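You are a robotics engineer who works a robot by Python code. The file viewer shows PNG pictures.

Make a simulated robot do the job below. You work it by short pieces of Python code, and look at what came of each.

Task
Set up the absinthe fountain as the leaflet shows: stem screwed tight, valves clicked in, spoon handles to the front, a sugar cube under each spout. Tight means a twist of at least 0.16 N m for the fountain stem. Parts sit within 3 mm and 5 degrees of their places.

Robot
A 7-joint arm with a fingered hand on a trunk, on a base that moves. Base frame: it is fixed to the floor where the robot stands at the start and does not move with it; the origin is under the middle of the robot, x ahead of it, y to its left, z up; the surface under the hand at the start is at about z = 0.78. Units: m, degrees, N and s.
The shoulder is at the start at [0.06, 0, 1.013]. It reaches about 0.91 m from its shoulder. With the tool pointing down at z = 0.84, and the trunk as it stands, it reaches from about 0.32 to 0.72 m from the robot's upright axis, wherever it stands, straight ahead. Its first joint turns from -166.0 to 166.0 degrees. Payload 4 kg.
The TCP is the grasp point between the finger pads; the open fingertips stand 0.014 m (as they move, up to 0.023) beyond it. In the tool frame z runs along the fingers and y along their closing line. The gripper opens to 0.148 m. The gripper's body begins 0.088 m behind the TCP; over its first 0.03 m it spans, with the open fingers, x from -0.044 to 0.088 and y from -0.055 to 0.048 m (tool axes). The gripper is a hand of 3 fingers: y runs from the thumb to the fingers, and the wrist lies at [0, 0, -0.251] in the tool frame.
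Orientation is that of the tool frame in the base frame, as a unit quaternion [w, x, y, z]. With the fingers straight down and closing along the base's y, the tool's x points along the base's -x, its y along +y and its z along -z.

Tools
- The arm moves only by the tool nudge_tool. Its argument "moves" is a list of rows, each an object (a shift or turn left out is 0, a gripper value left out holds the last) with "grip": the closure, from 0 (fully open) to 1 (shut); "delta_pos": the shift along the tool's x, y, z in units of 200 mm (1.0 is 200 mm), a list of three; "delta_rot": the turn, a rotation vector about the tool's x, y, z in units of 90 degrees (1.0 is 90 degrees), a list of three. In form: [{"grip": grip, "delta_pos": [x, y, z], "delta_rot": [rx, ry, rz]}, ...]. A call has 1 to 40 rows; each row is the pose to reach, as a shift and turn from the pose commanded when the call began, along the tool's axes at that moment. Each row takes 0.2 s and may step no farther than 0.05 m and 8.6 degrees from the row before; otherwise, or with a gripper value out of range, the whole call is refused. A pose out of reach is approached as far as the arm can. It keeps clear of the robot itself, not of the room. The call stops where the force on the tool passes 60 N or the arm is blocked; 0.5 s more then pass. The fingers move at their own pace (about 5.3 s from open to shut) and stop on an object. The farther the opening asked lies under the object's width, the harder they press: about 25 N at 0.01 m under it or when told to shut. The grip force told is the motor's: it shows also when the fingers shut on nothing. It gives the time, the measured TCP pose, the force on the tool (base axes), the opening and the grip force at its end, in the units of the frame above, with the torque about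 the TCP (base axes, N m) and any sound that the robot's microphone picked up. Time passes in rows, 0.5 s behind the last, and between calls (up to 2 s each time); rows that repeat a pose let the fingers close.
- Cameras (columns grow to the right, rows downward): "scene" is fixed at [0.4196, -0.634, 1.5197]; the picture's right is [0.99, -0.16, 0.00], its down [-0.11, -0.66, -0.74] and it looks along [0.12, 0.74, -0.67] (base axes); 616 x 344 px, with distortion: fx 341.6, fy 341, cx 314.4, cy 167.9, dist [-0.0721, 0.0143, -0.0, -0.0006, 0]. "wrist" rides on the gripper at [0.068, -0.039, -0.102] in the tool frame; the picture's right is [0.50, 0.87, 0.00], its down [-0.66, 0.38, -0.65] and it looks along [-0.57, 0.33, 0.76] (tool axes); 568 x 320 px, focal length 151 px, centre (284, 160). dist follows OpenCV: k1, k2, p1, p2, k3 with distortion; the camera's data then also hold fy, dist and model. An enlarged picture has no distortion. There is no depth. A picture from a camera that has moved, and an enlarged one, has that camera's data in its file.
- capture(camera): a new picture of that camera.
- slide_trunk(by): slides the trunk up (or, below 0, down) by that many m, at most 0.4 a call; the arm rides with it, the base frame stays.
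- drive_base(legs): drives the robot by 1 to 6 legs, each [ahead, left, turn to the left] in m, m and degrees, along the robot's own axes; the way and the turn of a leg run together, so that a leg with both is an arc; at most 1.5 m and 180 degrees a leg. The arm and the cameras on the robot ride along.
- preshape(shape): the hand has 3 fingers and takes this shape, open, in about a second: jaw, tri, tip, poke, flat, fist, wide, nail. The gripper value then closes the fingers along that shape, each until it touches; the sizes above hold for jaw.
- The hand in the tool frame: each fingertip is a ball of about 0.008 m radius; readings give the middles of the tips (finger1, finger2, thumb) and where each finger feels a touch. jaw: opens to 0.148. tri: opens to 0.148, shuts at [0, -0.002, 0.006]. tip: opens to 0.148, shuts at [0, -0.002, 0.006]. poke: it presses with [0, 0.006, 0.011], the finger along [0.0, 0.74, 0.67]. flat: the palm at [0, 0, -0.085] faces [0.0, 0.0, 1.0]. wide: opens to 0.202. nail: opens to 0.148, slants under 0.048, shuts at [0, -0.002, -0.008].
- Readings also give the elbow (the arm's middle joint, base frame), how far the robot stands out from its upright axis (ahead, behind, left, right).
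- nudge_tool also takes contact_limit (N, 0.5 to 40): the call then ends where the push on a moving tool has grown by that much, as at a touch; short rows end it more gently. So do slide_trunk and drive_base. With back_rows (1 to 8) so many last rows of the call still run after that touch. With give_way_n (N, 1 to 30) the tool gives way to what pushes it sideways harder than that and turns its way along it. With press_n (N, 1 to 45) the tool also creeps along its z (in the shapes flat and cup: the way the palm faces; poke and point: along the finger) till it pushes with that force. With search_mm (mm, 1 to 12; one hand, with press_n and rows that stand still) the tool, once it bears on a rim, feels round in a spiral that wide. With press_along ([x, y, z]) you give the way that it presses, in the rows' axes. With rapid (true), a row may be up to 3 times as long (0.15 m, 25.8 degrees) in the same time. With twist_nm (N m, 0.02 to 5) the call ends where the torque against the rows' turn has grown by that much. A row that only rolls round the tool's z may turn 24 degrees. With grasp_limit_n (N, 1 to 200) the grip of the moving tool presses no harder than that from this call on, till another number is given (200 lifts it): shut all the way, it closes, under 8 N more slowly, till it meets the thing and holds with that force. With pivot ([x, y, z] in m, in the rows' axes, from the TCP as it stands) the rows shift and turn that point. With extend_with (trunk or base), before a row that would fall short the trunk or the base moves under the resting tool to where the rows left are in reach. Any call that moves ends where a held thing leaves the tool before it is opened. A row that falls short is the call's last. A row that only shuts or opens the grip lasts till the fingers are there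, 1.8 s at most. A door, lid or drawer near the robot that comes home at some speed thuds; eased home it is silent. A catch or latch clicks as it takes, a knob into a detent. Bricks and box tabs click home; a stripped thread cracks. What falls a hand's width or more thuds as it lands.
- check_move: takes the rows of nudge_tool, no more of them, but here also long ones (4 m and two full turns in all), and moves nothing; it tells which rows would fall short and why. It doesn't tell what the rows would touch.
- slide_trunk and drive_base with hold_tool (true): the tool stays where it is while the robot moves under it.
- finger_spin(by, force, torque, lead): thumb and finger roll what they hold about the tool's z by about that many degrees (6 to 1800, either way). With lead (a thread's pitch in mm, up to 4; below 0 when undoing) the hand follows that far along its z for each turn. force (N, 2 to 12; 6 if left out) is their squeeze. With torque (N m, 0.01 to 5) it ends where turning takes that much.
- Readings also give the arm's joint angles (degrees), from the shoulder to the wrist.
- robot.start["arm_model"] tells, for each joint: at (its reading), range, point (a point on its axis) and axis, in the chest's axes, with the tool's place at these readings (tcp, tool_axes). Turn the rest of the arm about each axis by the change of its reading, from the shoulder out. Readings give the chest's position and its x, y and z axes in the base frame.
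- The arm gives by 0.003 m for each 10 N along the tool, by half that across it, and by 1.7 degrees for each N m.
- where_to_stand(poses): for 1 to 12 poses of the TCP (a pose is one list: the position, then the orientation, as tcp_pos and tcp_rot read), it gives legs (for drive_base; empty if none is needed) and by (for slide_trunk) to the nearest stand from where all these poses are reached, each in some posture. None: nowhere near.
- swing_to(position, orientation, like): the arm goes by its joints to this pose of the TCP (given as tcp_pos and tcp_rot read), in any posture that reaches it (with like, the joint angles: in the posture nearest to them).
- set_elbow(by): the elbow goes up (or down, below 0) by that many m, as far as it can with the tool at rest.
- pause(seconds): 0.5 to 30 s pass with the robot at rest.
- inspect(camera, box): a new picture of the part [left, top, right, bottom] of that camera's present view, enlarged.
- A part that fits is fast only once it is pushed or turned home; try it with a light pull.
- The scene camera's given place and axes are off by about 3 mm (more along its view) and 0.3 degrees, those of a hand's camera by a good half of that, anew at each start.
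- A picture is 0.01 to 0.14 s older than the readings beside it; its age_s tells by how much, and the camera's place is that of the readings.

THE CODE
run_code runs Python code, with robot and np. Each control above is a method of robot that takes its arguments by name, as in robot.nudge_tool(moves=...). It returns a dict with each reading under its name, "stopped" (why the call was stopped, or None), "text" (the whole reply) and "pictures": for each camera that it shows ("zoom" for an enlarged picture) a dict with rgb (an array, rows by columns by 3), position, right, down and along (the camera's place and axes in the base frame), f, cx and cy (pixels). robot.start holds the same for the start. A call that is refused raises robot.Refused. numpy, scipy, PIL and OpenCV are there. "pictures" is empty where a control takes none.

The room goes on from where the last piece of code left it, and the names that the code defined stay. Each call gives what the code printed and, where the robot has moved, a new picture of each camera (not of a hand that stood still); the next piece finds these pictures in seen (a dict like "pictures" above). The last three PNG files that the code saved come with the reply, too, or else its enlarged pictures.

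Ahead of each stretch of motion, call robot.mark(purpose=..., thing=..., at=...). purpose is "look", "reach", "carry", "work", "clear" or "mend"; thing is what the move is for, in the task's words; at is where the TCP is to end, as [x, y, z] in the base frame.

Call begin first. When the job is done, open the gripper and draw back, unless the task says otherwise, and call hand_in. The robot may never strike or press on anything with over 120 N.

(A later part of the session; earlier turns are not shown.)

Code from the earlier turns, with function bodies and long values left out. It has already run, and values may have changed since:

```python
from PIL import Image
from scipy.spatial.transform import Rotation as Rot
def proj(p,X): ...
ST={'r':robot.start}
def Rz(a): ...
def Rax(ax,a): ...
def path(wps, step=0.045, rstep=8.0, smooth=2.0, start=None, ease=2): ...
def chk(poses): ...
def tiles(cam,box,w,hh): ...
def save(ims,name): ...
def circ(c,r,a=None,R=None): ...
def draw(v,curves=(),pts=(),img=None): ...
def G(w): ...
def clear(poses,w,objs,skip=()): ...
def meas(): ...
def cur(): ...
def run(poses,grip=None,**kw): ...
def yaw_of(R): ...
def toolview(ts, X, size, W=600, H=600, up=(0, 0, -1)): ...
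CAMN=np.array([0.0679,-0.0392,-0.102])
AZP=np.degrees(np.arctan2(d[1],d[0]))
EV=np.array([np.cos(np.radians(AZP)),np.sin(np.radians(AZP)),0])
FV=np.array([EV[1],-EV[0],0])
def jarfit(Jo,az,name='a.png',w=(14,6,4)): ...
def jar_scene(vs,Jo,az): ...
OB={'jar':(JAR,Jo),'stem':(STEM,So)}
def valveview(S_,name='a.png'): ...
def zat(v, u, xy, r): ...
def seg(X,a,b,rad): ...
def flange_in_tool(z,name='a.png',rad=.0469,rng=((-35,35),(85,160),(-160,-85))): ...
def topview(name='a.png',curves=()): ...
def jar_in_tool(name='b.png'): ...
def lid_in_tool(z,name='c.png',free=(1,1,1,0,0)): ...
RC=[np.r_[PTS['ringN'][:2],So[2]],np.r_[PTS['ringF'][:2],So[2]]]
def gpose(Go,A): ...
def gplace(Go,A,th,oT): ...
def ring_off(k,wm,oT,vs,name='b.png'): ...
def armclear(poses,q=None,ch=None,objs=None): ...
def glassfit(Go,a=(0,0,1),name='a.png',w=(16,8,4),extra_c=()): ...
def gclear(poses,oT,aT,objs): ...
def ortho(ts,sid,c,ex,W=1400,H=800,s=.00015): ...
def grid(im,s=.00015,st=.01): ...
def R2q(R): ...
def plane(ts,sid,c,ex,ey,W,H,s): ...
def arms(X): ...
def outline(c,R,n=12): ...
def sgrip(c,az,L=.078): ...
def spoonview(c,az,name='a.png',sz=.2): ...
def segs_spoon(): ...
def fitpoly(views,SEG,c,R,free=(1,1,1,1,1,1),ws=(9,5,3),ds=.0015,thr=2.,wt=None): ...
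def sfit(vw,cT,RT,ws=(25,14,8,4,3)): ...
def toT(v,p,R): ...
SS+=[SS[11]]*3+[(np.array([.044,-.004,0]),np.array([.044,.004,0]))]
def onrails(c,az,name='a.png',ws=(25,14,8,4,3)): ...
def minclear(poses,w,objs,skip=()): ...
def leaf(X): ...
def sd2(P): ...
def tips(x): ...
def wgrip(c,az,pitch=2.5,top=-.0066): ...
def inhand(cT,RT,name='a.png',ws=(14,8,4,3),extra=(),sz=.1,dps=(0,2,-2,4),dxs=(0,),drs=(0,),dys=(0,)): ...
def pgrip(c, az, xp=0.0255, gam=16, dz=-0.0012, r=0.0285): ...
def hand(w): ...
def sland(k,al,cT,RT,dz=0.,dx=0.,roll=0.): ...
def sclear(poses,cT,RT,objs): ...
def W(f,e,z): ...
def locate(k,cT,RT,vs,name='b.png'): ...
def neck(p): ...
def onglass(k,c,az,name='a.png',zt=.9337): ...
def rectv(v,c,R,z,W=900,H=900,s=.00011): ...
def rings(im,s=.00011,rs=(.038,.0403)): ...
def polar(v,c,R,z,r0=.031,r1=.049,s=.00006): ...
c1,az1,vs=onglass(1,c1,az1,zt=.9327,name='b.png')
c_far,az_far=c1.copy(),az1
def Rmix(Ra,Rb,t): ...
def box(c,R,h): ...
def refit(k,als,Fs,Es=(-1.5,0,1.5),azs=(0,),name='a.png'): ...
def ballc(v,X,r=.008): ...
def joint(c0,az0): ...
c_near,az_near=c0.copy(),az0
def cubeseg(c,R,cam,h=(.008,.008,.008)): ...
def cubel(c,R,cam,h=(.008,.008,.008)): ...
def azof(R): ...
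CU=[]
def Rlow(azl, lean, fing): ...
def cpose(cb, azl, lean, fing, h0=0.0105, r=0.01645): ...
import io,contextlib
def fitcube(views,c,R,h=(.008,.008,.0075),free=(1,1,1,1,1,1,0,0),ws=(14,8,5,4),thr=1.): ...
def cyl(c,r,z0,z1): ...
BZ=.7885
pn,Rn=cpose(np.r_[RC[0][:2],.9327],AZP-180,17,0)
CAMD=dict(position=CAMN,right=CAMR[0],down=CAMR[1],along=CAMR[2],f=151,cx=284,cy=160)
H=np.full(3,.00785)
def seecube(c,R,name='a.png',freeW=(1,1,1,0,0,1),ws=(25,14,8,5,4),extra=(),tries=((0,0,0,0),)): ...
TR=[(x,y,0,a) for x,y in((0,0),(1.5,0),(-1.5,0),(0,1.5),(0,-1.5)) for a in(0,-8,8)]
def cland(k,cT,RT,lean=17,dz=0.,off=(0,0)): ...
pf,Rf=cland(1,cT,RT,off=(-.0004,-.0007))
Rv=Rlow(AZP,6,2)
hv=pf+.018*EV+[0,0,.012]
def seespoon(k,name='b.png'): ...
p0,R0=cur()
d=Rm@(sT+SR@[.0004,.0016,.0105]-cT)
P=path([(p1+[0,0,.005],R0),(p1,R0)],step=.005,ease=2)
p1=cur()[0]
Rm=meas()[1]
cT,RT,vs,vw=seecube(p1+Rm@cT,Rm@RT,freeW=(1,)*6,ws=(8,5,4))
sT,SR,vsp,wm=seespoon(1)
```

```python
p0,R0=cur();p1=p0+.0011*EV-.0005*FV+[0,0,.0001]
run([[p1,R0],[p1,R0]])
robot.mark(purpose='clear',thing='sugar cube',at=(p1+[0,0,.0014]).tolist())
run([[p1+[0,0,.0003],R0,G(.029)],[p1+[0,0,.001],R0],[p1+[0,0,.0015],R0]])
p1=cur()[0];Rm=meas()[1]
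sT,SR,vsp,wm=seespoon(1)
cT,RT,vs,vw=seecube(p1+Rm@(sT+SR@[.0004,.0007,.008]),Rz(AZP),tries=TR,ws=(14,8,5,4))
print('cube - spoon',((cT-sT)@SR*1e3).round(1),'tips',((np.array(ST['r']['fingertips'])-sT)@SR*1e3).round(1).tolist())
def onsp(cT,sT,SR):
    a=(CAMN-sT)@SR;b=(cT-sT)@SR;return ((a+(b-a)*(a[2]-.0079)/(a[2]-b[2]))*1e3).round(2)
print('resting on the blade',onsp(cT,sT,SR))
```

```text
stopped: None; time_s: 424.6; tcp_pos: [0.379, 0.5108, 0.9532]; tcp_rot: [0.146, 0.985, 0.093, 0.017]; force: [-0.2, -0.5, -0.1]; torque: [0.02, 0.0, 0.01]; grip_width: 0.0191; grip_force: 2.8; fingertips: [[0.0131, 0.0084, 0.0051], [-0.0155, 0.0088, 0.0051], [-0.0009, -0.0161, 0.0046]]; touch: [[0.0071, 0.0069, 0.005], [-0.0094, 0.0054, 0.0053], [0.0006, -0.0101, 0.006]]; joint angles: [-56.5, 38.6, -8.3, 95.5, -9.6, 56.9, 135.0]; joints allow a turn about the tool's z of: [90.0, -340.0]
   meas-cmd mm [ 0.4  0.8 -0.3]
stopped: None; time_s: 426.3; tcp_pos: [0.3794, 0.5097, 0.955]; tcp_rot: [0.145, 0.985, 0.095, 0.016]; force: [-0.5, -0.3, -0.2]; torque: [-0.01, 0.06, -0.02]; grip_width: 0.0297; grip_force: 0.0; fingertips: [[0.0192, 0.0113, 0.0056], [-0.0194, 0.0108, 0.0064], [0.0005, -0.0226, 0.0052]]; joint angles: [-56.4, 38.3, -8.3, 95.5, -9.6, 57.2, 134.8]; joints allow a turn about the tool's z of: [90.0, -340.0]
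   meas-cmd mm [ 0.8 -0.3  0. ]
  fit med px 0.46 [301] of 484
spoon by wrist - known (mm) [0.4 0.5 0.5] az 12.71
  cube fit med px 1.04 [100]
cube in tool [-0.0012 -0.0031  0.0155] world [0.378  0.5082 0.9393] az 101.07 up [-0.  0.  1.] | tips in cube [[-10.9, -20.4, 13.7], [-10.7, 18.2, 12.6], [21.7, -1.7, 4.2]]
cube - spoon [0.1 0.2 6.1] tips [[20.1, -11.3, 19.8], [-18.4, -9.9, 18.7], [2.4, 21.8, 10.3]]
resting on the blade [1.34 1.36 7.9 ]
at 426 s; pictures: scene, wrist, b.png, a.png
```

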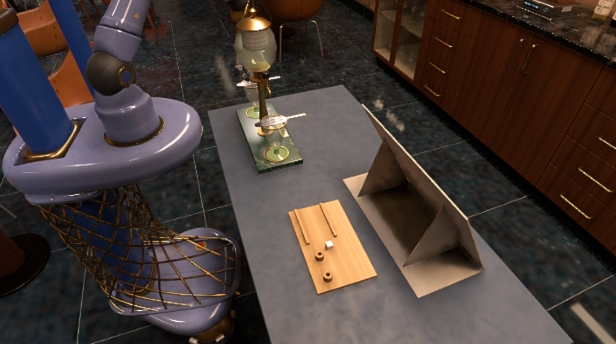

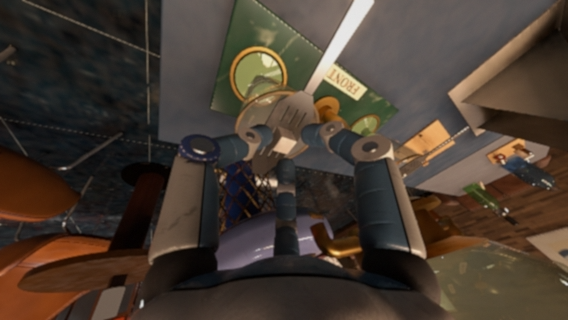

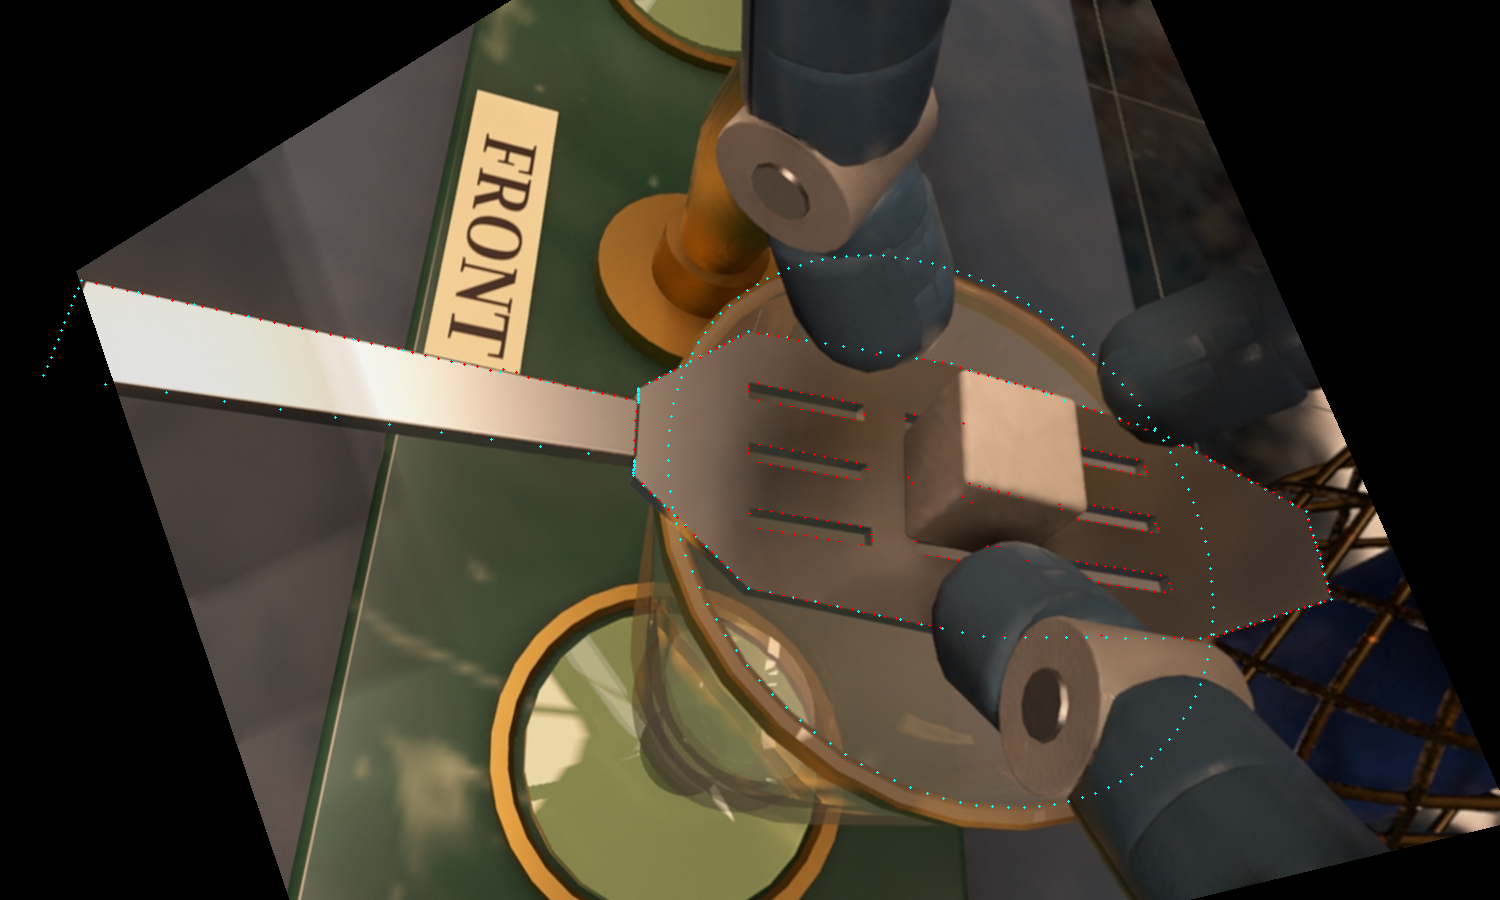

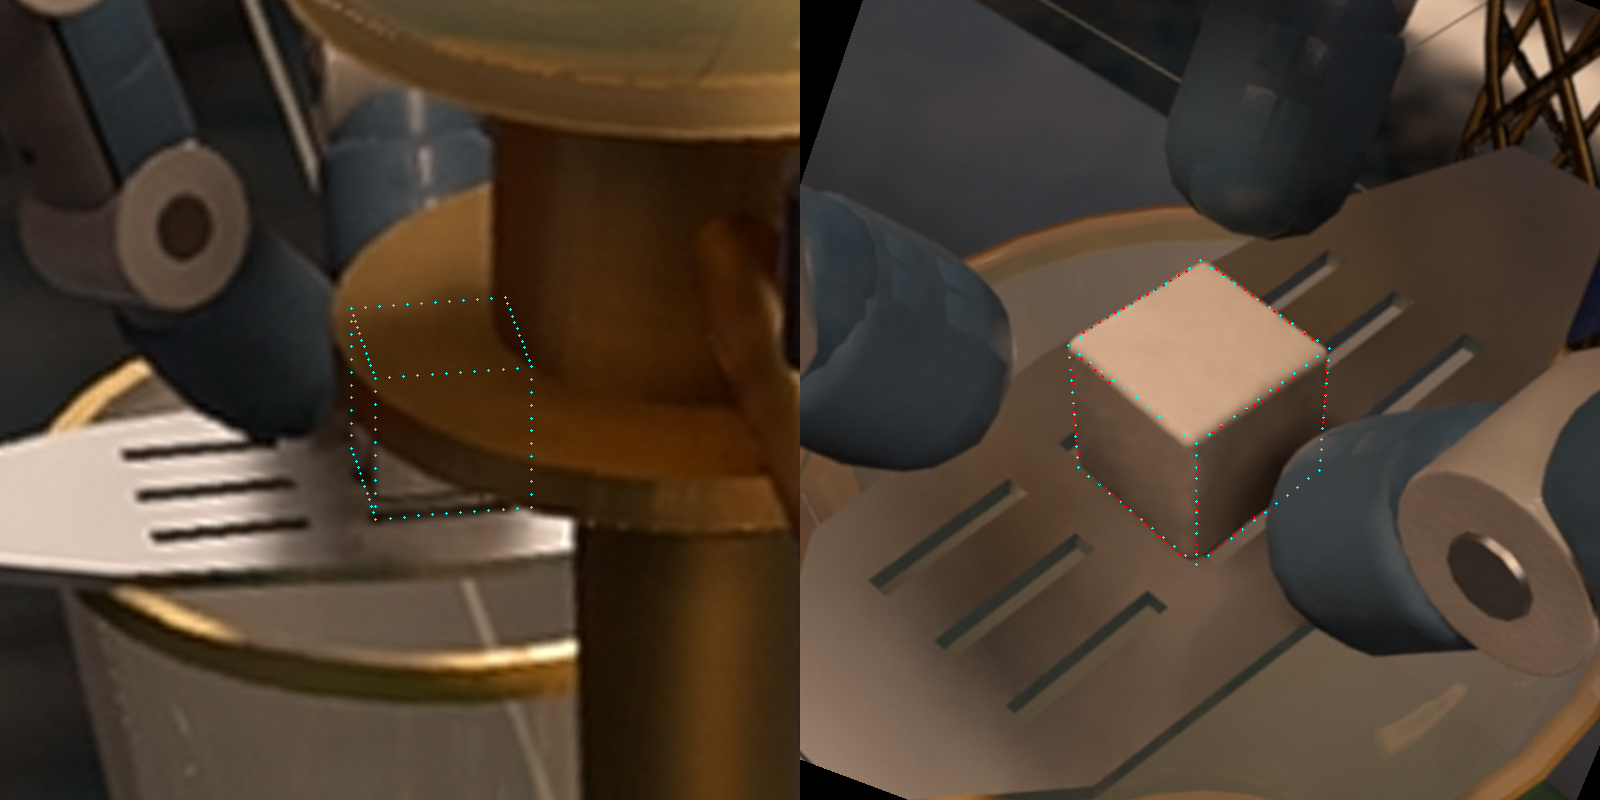

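```python
p0,R0=cur()
az2=CU[1][1]-90;g,RG=cpose(np.r_[CU[1][0][:2],BZ],az2,12,0,h0=.0105);hov=g+[0,0,.022]
Rv=Rlow(AZP,5,2);Rv2=Rax([0,1,0],-3)@Rlow(AZP-25,0,2)
P=path([(p0+.004*EV+[0,0,.016],R0),(p0+.07*EV+[0,0,.026],R0),(W(.09,.2,1.005),R0),(W(.165,.09,1.05),Rv),(W(.165,-.11,1.055),Rv2),(W(.10,-.27,1.0),Rmix(Rv2,RG,.5)),(g+[0,.005,.065],RG),(hov,RG)],step=.04,rstep=6,ease=4,smooth=1.4)
chk(P+[[g,RG]]);clear(P,.0297,OB);armclear(P)
OB['cuF']=box(np.r_[RC[1][:2],.9407],Rz(11.5),np.full(3,.008));print([round(minclear([q],.0297,{'c':OB['cuF']}),4) for q in P[:5]],np.array([q[0] for q in P[:4]])-p0)
```

```text
31 every row is in reach
fingertips at the last pose, as now bent (base frame): [[0.538, -0.155, 0.798], [0.512, -0.128, 0.805], [0.549, -0.12, 0.806]]
  clearance jar (0.0418, 11, 'dist1')
  clearance valveF (0.008, 0, 'edge')
  clearance arms (0.0105, 0, 'edge')
  clearance g2 (0.0097, 0, 'tip2')
  clearance leaf (0.0396, 21, 'cam')
  clearance spF (0.0168, 0, 'tip2')
  clearance blF (0.0094, 0, 'tip2')
  arm clearance (0.078, 11, 'lid') end q [ 33.  74. -13.  48.  22.  70.  90.] 0.0
[np.float64(0.0071), np.float64(0.0145), np.float64(0.0229), np.float64(0.0458), np.float64(0.0546)] [[-0.0006  0.0027  0.0068]
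 [-0.0025  0.0121  0.0159]
 [-0.007   0.0341  0.0207]
 [-0.0104  0.0628  0.0257]]
at 426 s; pictures: scene, wrist
```

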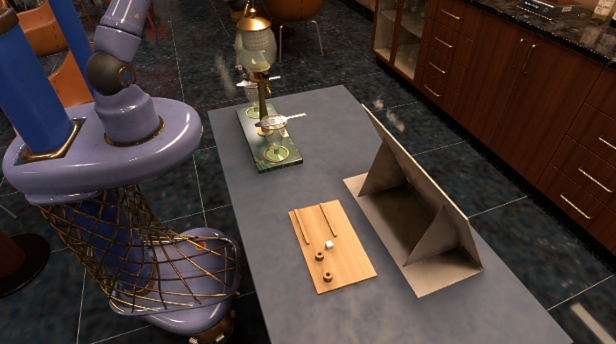

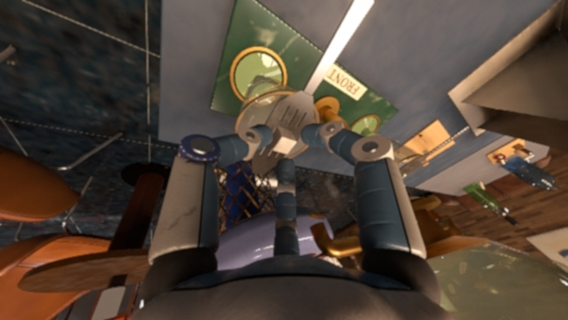

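```python
p0,R0=cur();Rm=meas()[1];cu=sT+SR@[.00134,.00136,.0079];cw_far=p0+Rm@cu
top=cu+Rm.T@[0,0,1.017-.9406];u=proj(CAMD,top)[0].astype(int);print(u)
wm=tiles('wrist',[u[0]-40,u[1]-40,u[0]+190,u[1]+80],92,52);v=toolview(wm,top+Rm.T@(-.02*EV+[0,0,.02]),.11,1300,900,up=Rm.T@[0,0,1.])
save([draw(v,[top+circ(np.zeros(3),.0045)@Rm,np.linspace(cu,top,60)])],'a.png')
```

```text
[311 225]
at 426 s; pictures: a.png
```

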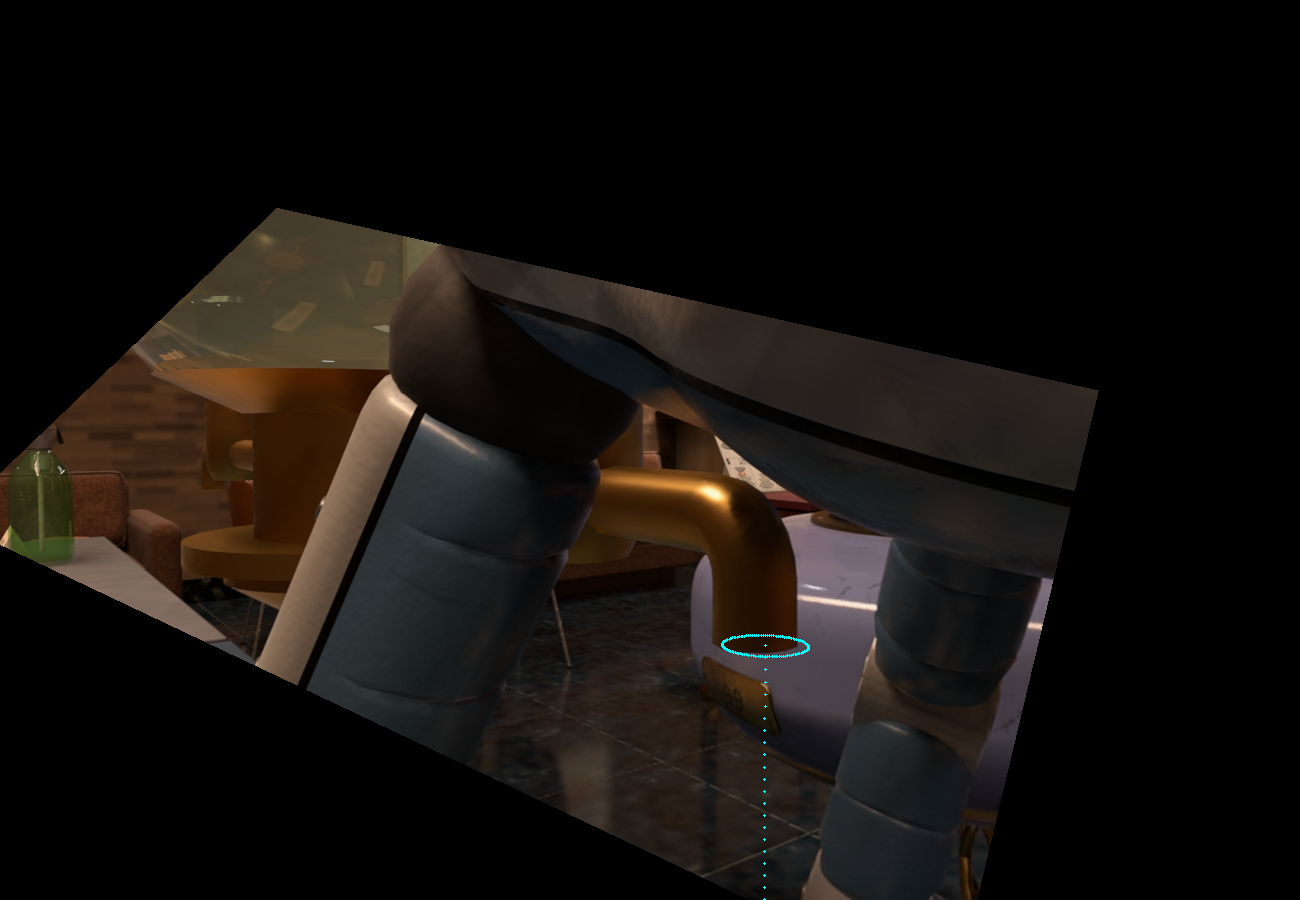

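```python
robot.mark(purpose='reach',thing='sugar cube',at=g.tolist())
run(P)
cT,RT,vs,vw=seecube(CU[1][0],Rz(az2),tries=TR)
p0=cur()[0];Rm=meas()[1];a=p0+Rm@CAMN;b=p0+Rm@cT;cw=a+(b-a)*(a[2]-.7963)/(a[2]-b[2]);print('on the board',cw,CU[1][0])
c_far,az_far,_=onglass(1,c_far,az_far,zt=.9327,name='b.png')
```

```text
stopped: None; time_s: 432.8; tcp_pos: [0.5334, -0.1362, 0.8296]; tcp_rot: [-0.083, 0.912, -0.396, -0.062]; force: [1.0, 0.2, -0.1]; torque: [-0.01, 0.02, -0.01]; grip_width: 0.0297; grip_force: 0.1; fingertips: [[0.0192, 0.0113, 0.0056], [-0.0194, 0.0108, 0.0064], [0.0005, -0.0226, 0.0052]]; joint angles: [32.3, 73.4, -14.1, 48.7, 22.6, 69.7, 89.6]; joints allow a turn about the tool's z of: [90.0, -290.0]
   meas-cmd mm [-1.3 -0.9 -0.2]
  cube fit med px 1.05 [110]
cube in tool [0.0076 0.0013 0.0341] world [ 0.537  -0.135   0.7949] az -78.81 up [ 0. -0.  1.] | tips in cube [[20.7, -2.1, 24.8], [-11.8, -22.1, 31.0], [-12.3, 16.8, 32.0]]
on the board [ 0.5378 -0.1355  0.7963] [ 0.5348 -0.1356  0.7962]
  fit med px 0.7 [95] of 484
  fit med px 0.8 [96] of 484
  fit med px 0.72 [95] of 484
spoon - ring (F,E) -1.0 1.6 az 11.58
at 433 s; pictures: scene, wrist, a.png, b.png
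```

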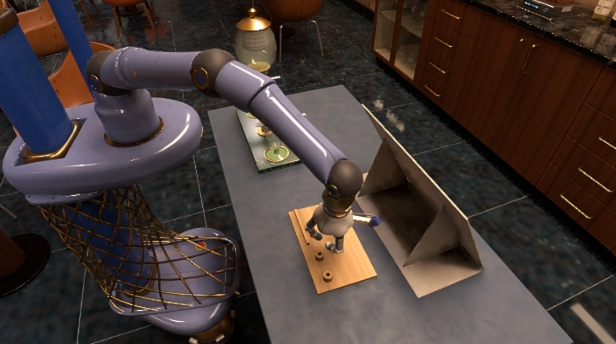

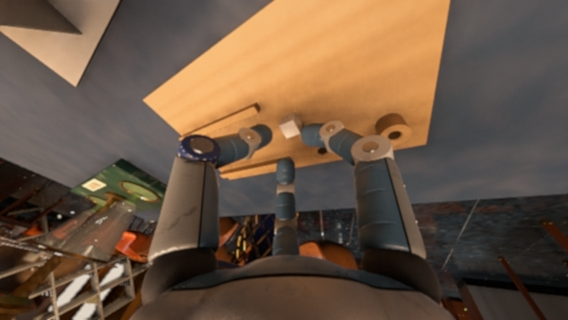

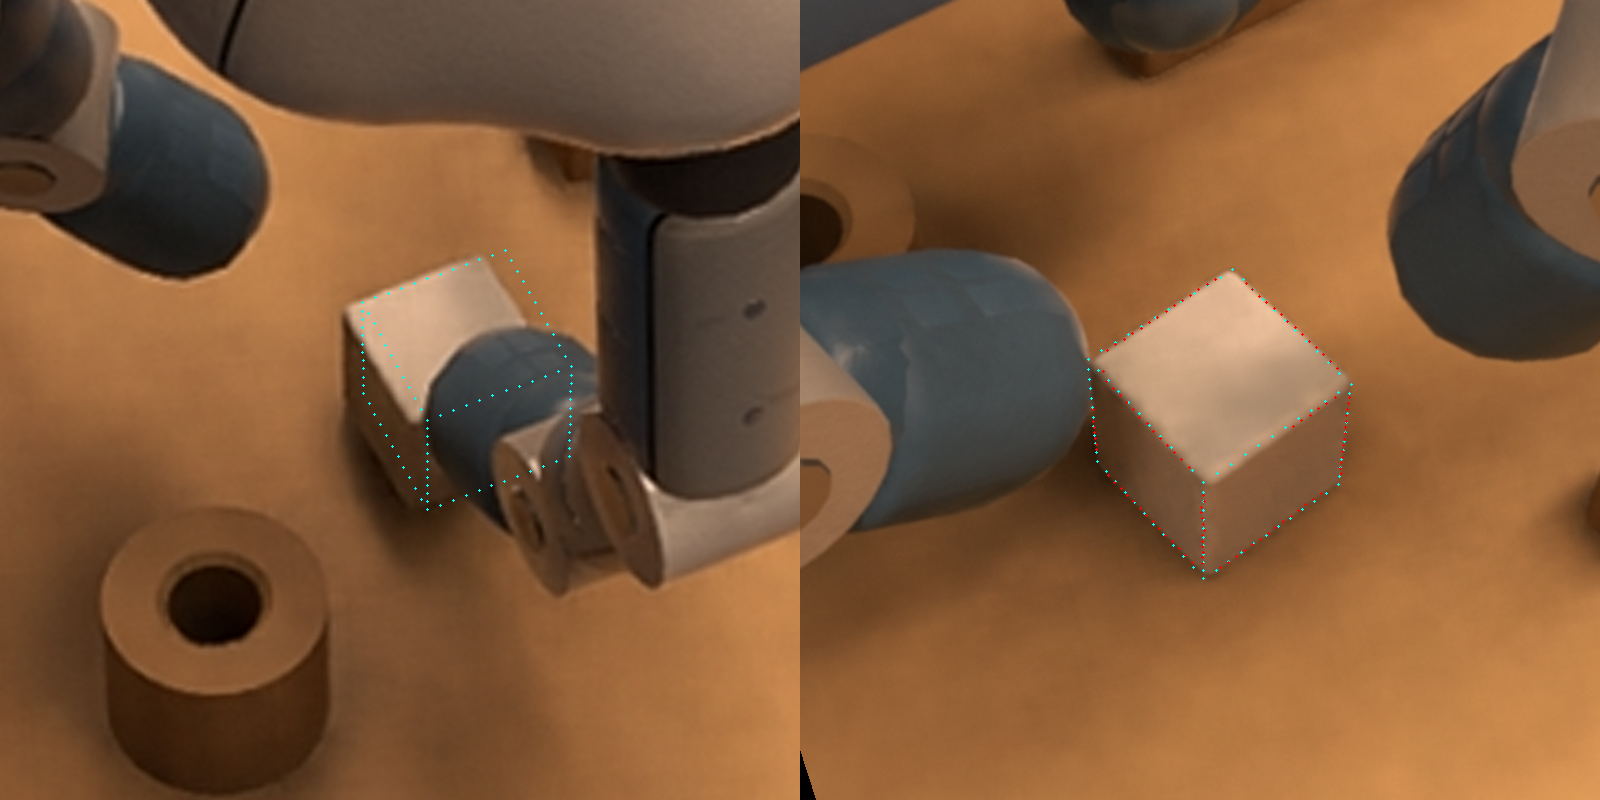

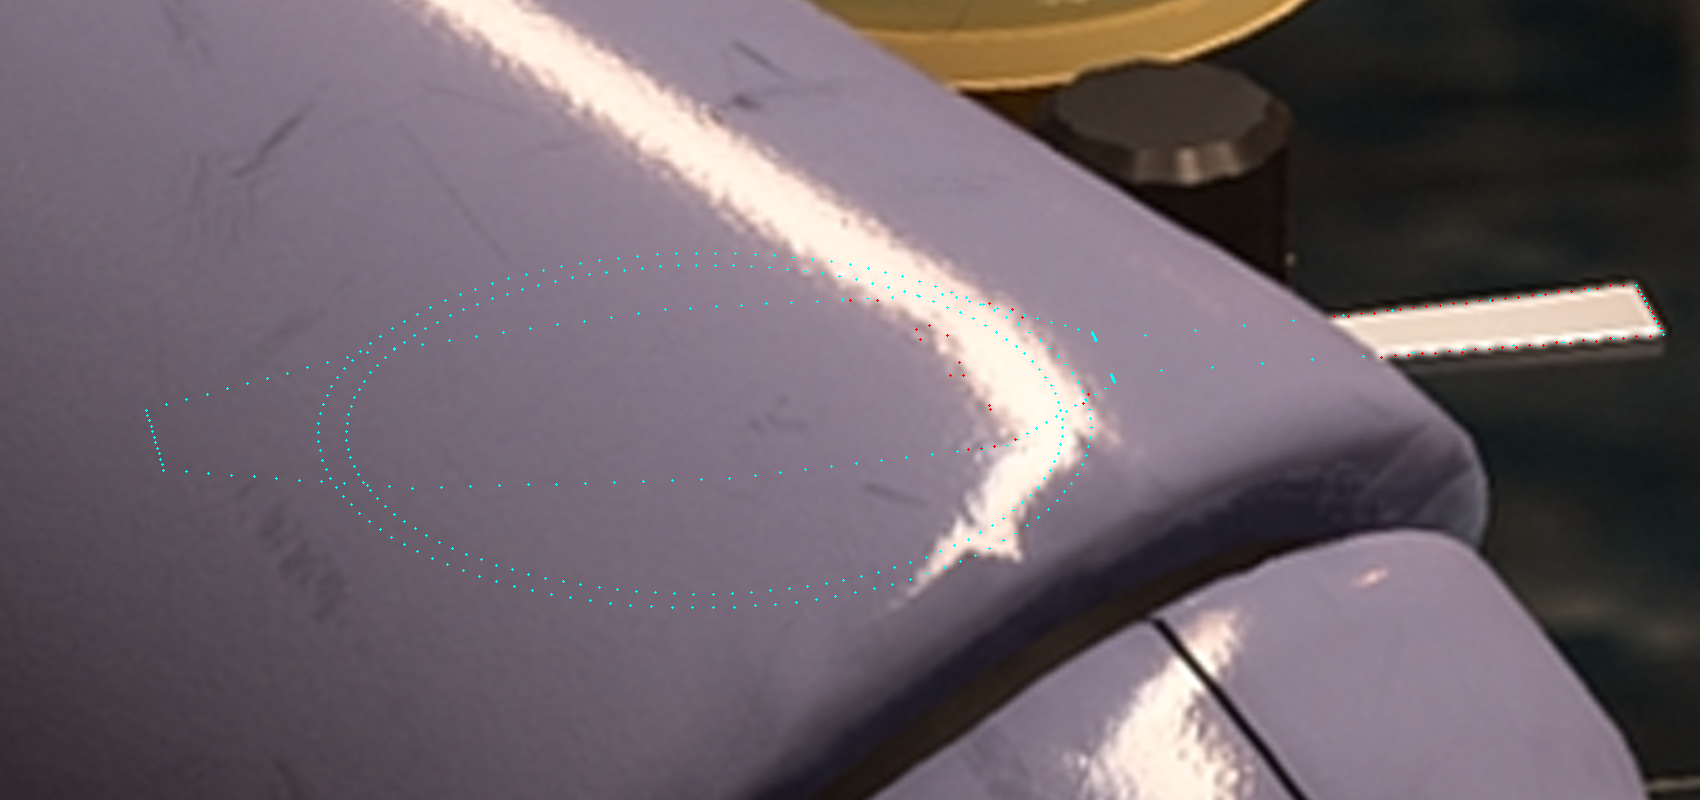

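```python
c_far,az_far=c1.copy(),az1
cw=np.array([.5375,-.1354,.7963])
g,RG=cpose(np.r_[cw[:2],BZ],-78,12,0,h0=.0105)
run(path([(g,RG)],step=.005,ease=1),contact_limit=1.5)
cT,RT,vs,vw=seecube(cw,Rz(-78),tries=TR)
def nearer(cT,d=.0015): a=CAMN-cT;return cT+a*d/abs((meas()[1]@a)[2])
print(((np.array(ST['r']['fingertips'])-nearer(cT))@RT*1e3).round(1).tolist(),((np.array([0,0,.0055])-nearer(cT))@RT*1e3).round(1))
```

```text
stopped: None; time_s: 434.3; tcp_pos: [0.5357, -0.1354, 0.808]; tcp_rot: [-0.083, 0.909, -0.403, -0.063]; force: [0.1, -0.3, -0.1]; torque: [0.01, 0.03, -0.05]; grip_width: 0.0297; grip_force: 0.1; fingertips: [[0.0192, 0.0113, 0.0056], [-0.0194, 0.0108, 0.0064], [0.0005, -0.0226, 0.0052]]; joint angles: [32.4, 76.8, -14.0, 45.8, 23.0, 69.1, 91.0]; joints allow a turn about the tool's z of: [90.0, -290.0]
   meas-cmd mm [-1.7 -0.3  0.2]
  cube fit med px 0.63 [100]
cube in tool [0.0016 0.0031 0.0131] world [ 0.5351 -0.1358  0.7945] az -78.63 up [-0. -0.  1.] | tips in cube [[20.4, 2.0, 3.3], [-12.4, -17.3, 9.6], [-12.2, 21.6, 10.5]]
[[19.6, 1.0, 1.8], [-13.3, -18.3, 8.1], [-13.1, 20.6, 9.0]] [-2.2  0.9  6.5]
at 434 s; pictures: scene, wrist, a.png
```

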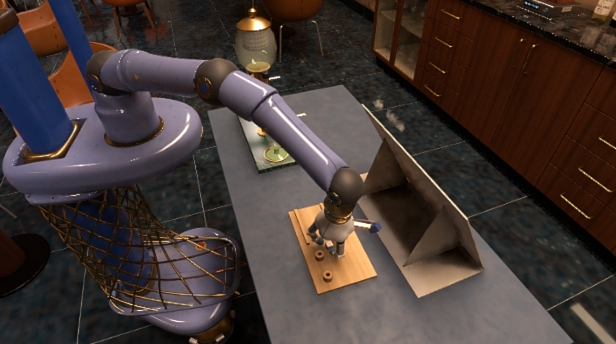

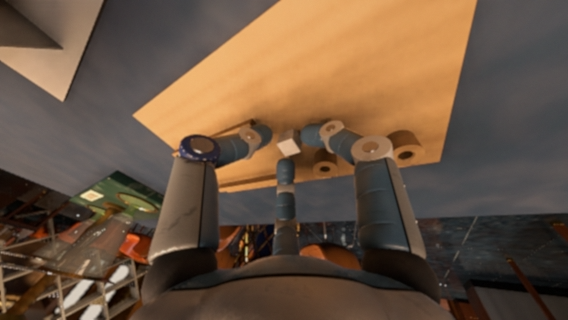

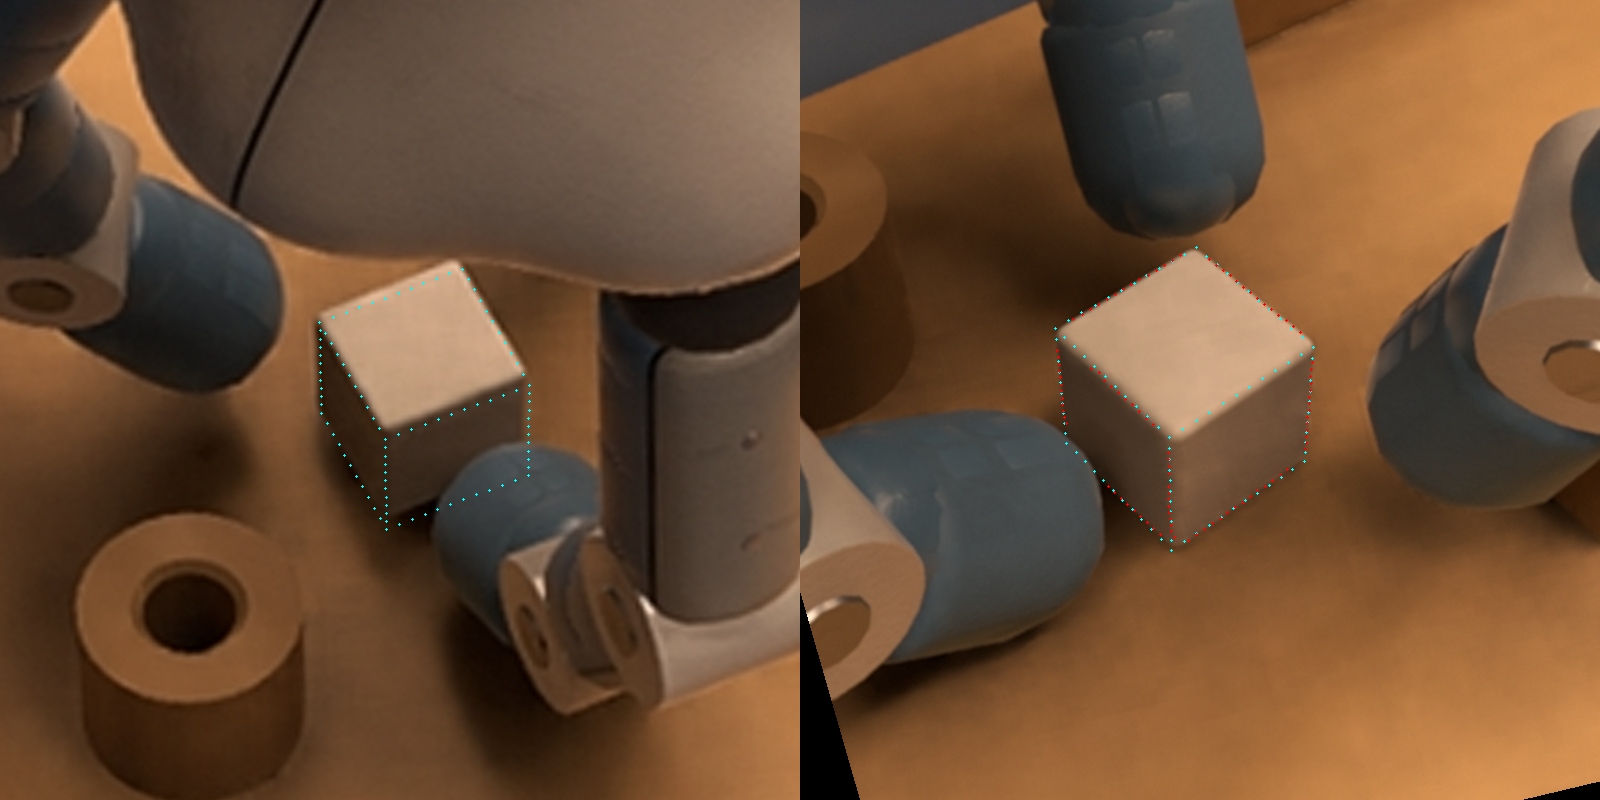

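```python
p0,R0=cur();Rm=meas()[1];cw=p0+Rm@cT;p1=p0+Rz(-78.6)@[.0006,-.0008,-.0009]
run([[p1,R0],[p1-[0,0,.0002],R0,G(.011)],[p1-[0,0,.0005],R0],[p1-[0,0,.0008],R0]]+[[p1-[0,0,.0008],R0]]*3,grasp_limit_n=3)
t=ST['r'].get('touch')
if t and all(x is not None for x in t) and .017<ST['r']['grip_width']<.022:
    p2,R0=cur();robot.mark(purpose='carry',thing='sugar cube',at=pn.tolist())
    run(path([(p2+[0,0,.016],R0)],step=.006,ease=2));cw=cw+cur()[0]-p2
cT,RT,vs,vw=seecube(cw,Rz(-78.6),freeW=(1,)*6,tries=TR,ws=(14,8,5,4))
```

```text
stopped: None; time_s: 436.4; tcp_pos: [0.5357, -0.1347, 0.8075]; tcp_rot: [-0.083, 0.909, -0.403, -0.063]; force: [-0.7, 0.3, 0.3]; mean force: [0.13, -0.02, -0.48]; torque: [0.01, 0.02, -0.03]; grip_width: 0.0208; grip_force: 3.2; fingertips: [[0.0142, 0.0078, 0.0049], [-0.0137, 0.0084, 0.0054], [-0.0001, -0.017, 0.005]]; touch: [[0.0084, 0.0048, 0.0062], [-0.0109, 0.0044, 0.0045], [-0.0024, -0.0107, 0.0053]]; joint angles: [32.5, 76.7, -14.0, 46.0, 23.0, 68.9, 90.8]; joints allow a turn about the tool's z of: [90.0, -290.0]
   meas-cmd mm [-0.6  1.2  1.4]
stopped: None; time_s: 437.8; tcp_pos: [0.5346, -0.1355, 0.8226]; tcp_rot: [-0.083, 0.909, -0.403, -0.062]; force: [-0.1, 0.0, 0.2]; torque: [0.02, 0.0, 0.01]; grip_width: 0.0198; grip_force: 3.2; fingertips: [[0.0137, 0.0088, 0.0058], [-0.0144, 0.0076, 0.0054], [-0.0001, -0.017, 0.005]]; touch: [[0.0083, 0.005, 0.0064], [-0.0098, 0.0033, 0.0047], [-0.0016, -0.0107, 0.0049]]; joint angles: [32.3, 74.9, -14.2, 47.1, 22.9, 69.7, 90.8]; joints allow a turn about the tool's z of: [90.0, -290.0]
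   meas-cmd mm [-1.6  0.1  0.1]
  cube fit med px 0.68 [86]
cube in tool [0.0019 0.001  0.0114] world [ 0.5358 -0.1353  0.811 ] az -79.7 up [ 0.0437 -0.0567  0.9974] | tips in cube [[14.8, -0.5, 3.5], [-9.4, -14.4, 7.0], [-10.2, 14.0, 8.2]]
   touch [[8.2, -0.2, 3.8], [-7.7, -8.4, 7.6], [-8.1, 7.9, 7.9]]
at 438 s; pictures: scene, wrist, a.png
```

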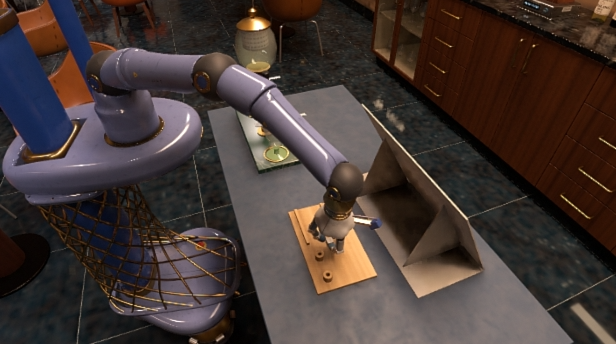

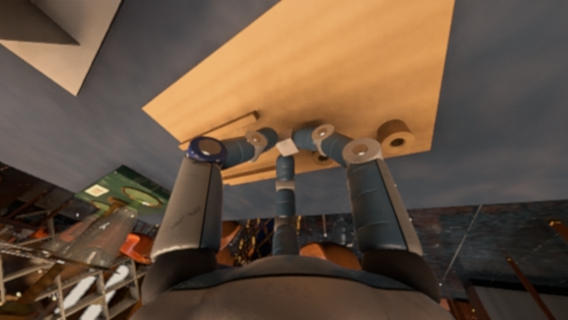

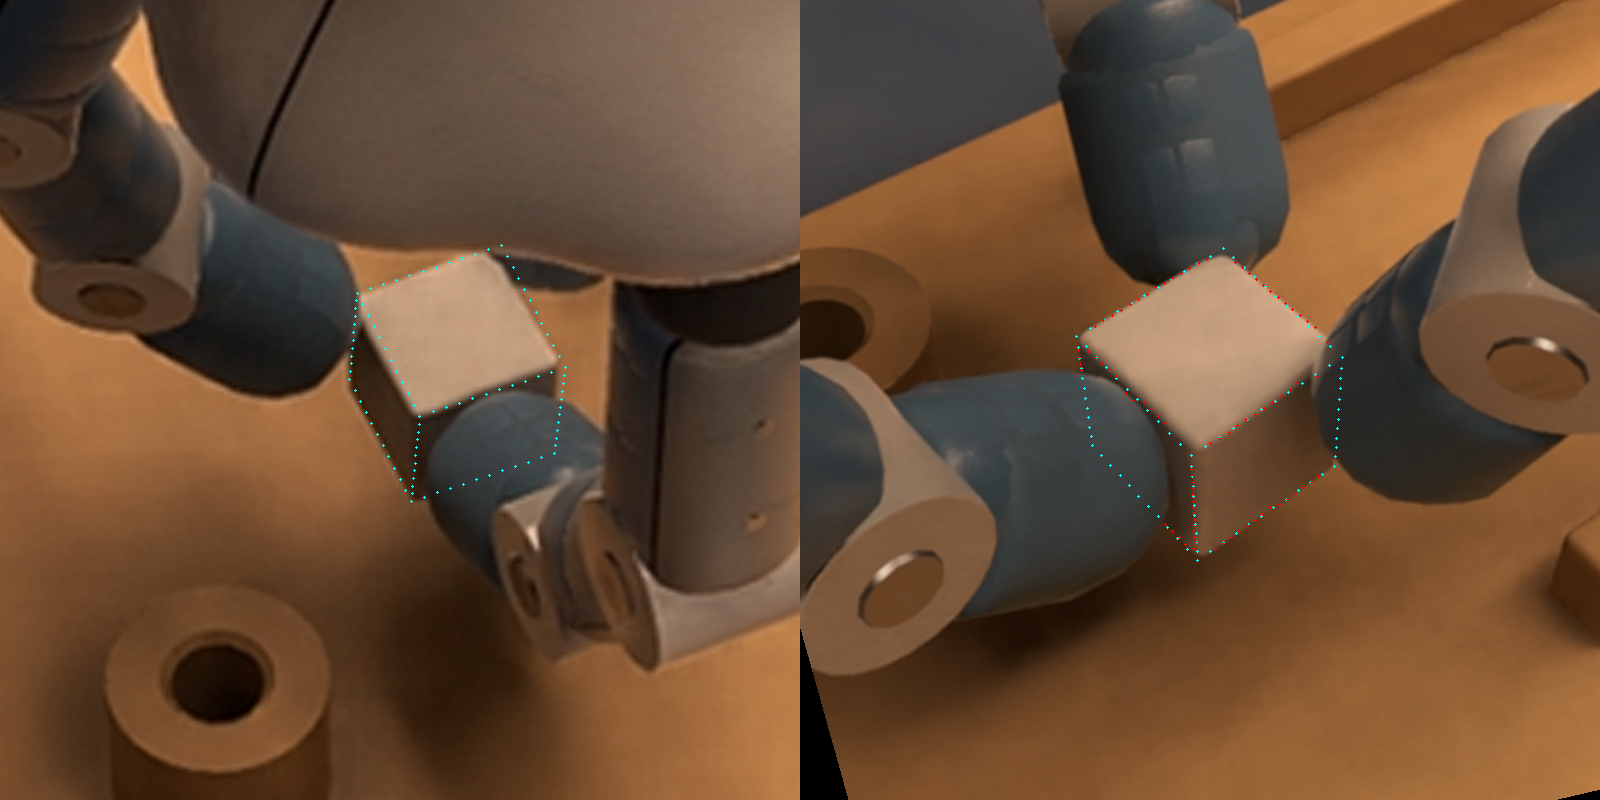

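```python
def both(cT,RT,vs,vw):
    p0,R0=cur();Rm=meas()[1];p=p0.copy()
    with contextlib.redirect_stdout(io.StringIO()):
      for _ in range(3):
        v=toT(vs,p,Rm);v['occ']=vw['occ']
        c2,_,_,_=fitcube([v],cT,RT,H,free=(1,1,0,0,0,0,0,0),ws=(14,8,5));p=p+Rm@(c2-cT)
        v=toT(vs,p,Rm);v['occ']=vw['occ']
        cT,RT,_,E=fitcube([v,vw],cT,RT,H,ws=(6,4))
    Rw=Rm@RT;print('joint',cT,azof(Rw),Rw[:,2],[len(e) for e in E],(p-p0)*1e3);return cT,RT
cT,RT=both(cT,RT,vs,vw)
pn,Rn=cland(0,cT,RT,off=(.0004,-.0005));print(pn,(Rn@RT)[:,2])
p0,R0=cur();hv=pn-.018*EV+[0,0,.012]
P=path([(p0+[0,0.005,.05],R0),(W(.02,-.30,.972),Rn),(pn-.07*EV+[0,0,.022],Rn),(hv,Rn)],step=.04,rstep=6,ease=3)
chk(P);clear(P,.0195,OB);armclear(P);clear([[pn,Rn]]*2,[.0195,.03],OB)
```

```text
joint [0.0022 0.001  0.0108] -78.64902229459364 [-0.0068 -0.0359  0.9993] [94, 82] [-0.6428 -0.1214  0.0239]
[0.4327 0.2422 0.9528] [ 0.0056 -0.1241  0.9922]
15 every row is in reach
fingertips at the last pose, as now bent (base frame): [[0.44, 0.211, 0.955], [0.42, 0.232, 0.962], [0.449, 0.237, 0.963]]
  clearance valveN (0.0244, 14, 'edge')
  clearance g1 (0.0142, 14, 'tip0')
  clearance arms (0.0245, 14, 'palm')
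  clearance spN (0.021, 14, 'tip1')
  clearance blN (0.0176, 14, 'tip0')
  arm clearance (0.124, 14, 'valveN') end q [  0.  25.  -8. 117.  27.  47. 110.] 0.0
  clearance valveN (0.0081, 1, 'palm')
  clearance g1 (0.0007, 1, 'tip0')
  clearance arms (0.0072, 0, 'edge')
  clearance spN (0.005, 0, 'tip0')
  clearance blN (-0.0002, 1, 'tip0')
at 438 s; pictures: scene, wrist
```

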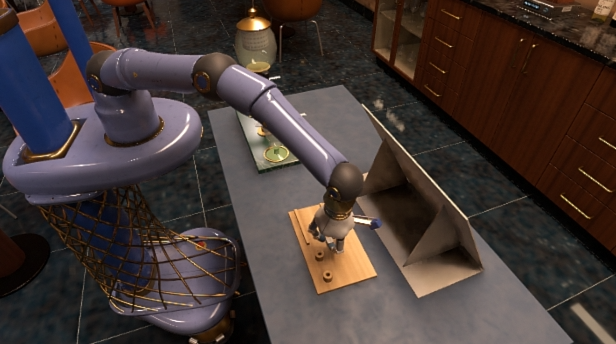

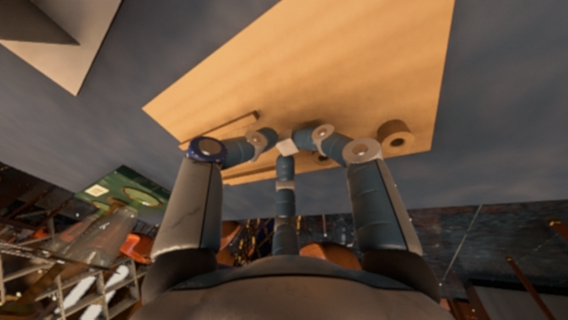

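```python
robot.mark(purpose='carry',thing='sugar cube',at=pn.tolist())
cJ,RJ=cT.copy(),RT.copy()
run(P)
p1=cur()[0];Rm=meas()[1]
cT,RT,vs,vw=seecube(p1+Rm@cT,Rm@RT,freeW=(1,)*6,ws=(10,8,5,4))
sT,SR,vsp,wm=seespoon(0)
print('cube - spoon',((cT-sT)@SR*1e3).round(1),((cJ-sT)@SR*1e3).round(1))
Image.fromarray(polar(vsp,sT,SR,-.002)).save('c.png')
```

```text
stopped: None; time_s: 441.2; tcp_pos: [0.4348, 0.2233, 0.9652]; tcp_rot: [-0.12, 0.904, -0.401, -0.083]; force: [0.3, -0.1, 0.1]; torque: [-0.01, -0.04, 0.01]; grip_width: 0.0194; grip_force: 3.3; fingertips: [[0.0137, 0.0088, 0.0058], [-0.0143, 0.0073, 0.006], [-0.0001, -0.017, 0.005]]; touch: [[0.0089, 0.0039, 0.0071], [-0.0095, 0.003, 0.0053], [-0.0021, -0.0105, 0.0048]]; joint angles: [0.6, 25.2, -7.3, 117.2, 26.9, 46.3, 110.5]; joints allow a turn about the tool's z of: [90.0, -360.0]
   meas-cmd mm [-1.6 -1.2  0.4]
  cube fit med px 0.9 [77]
cube in tool [0.0017 0.0009 0.0123] world [0.4358 0.2259 0.9526] az -78.33 up [-0.0189 -0.1448  0.9893] | tips in cube [[15.2, -0.5, 4.3], [-9.5, -13.3, 8.4], [-9.4, 14.9, 8.2]]
   touch [[8.4, 1.3, 3.9], [-7.4, -7.1, 8.6], [-7.8, 8.3, 8.5]]
  fit med px 0.62 [318] of 484
spoon by wrist - known (mm) [ 0.8  0.2 -0.4] az 12.61
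cube - spoon [ -2.1 -17.6  20.3] [ -1.9 -18.5  21.5]
at 441 s; pictures: scene, wrist, a.png, b.png, c.png
```

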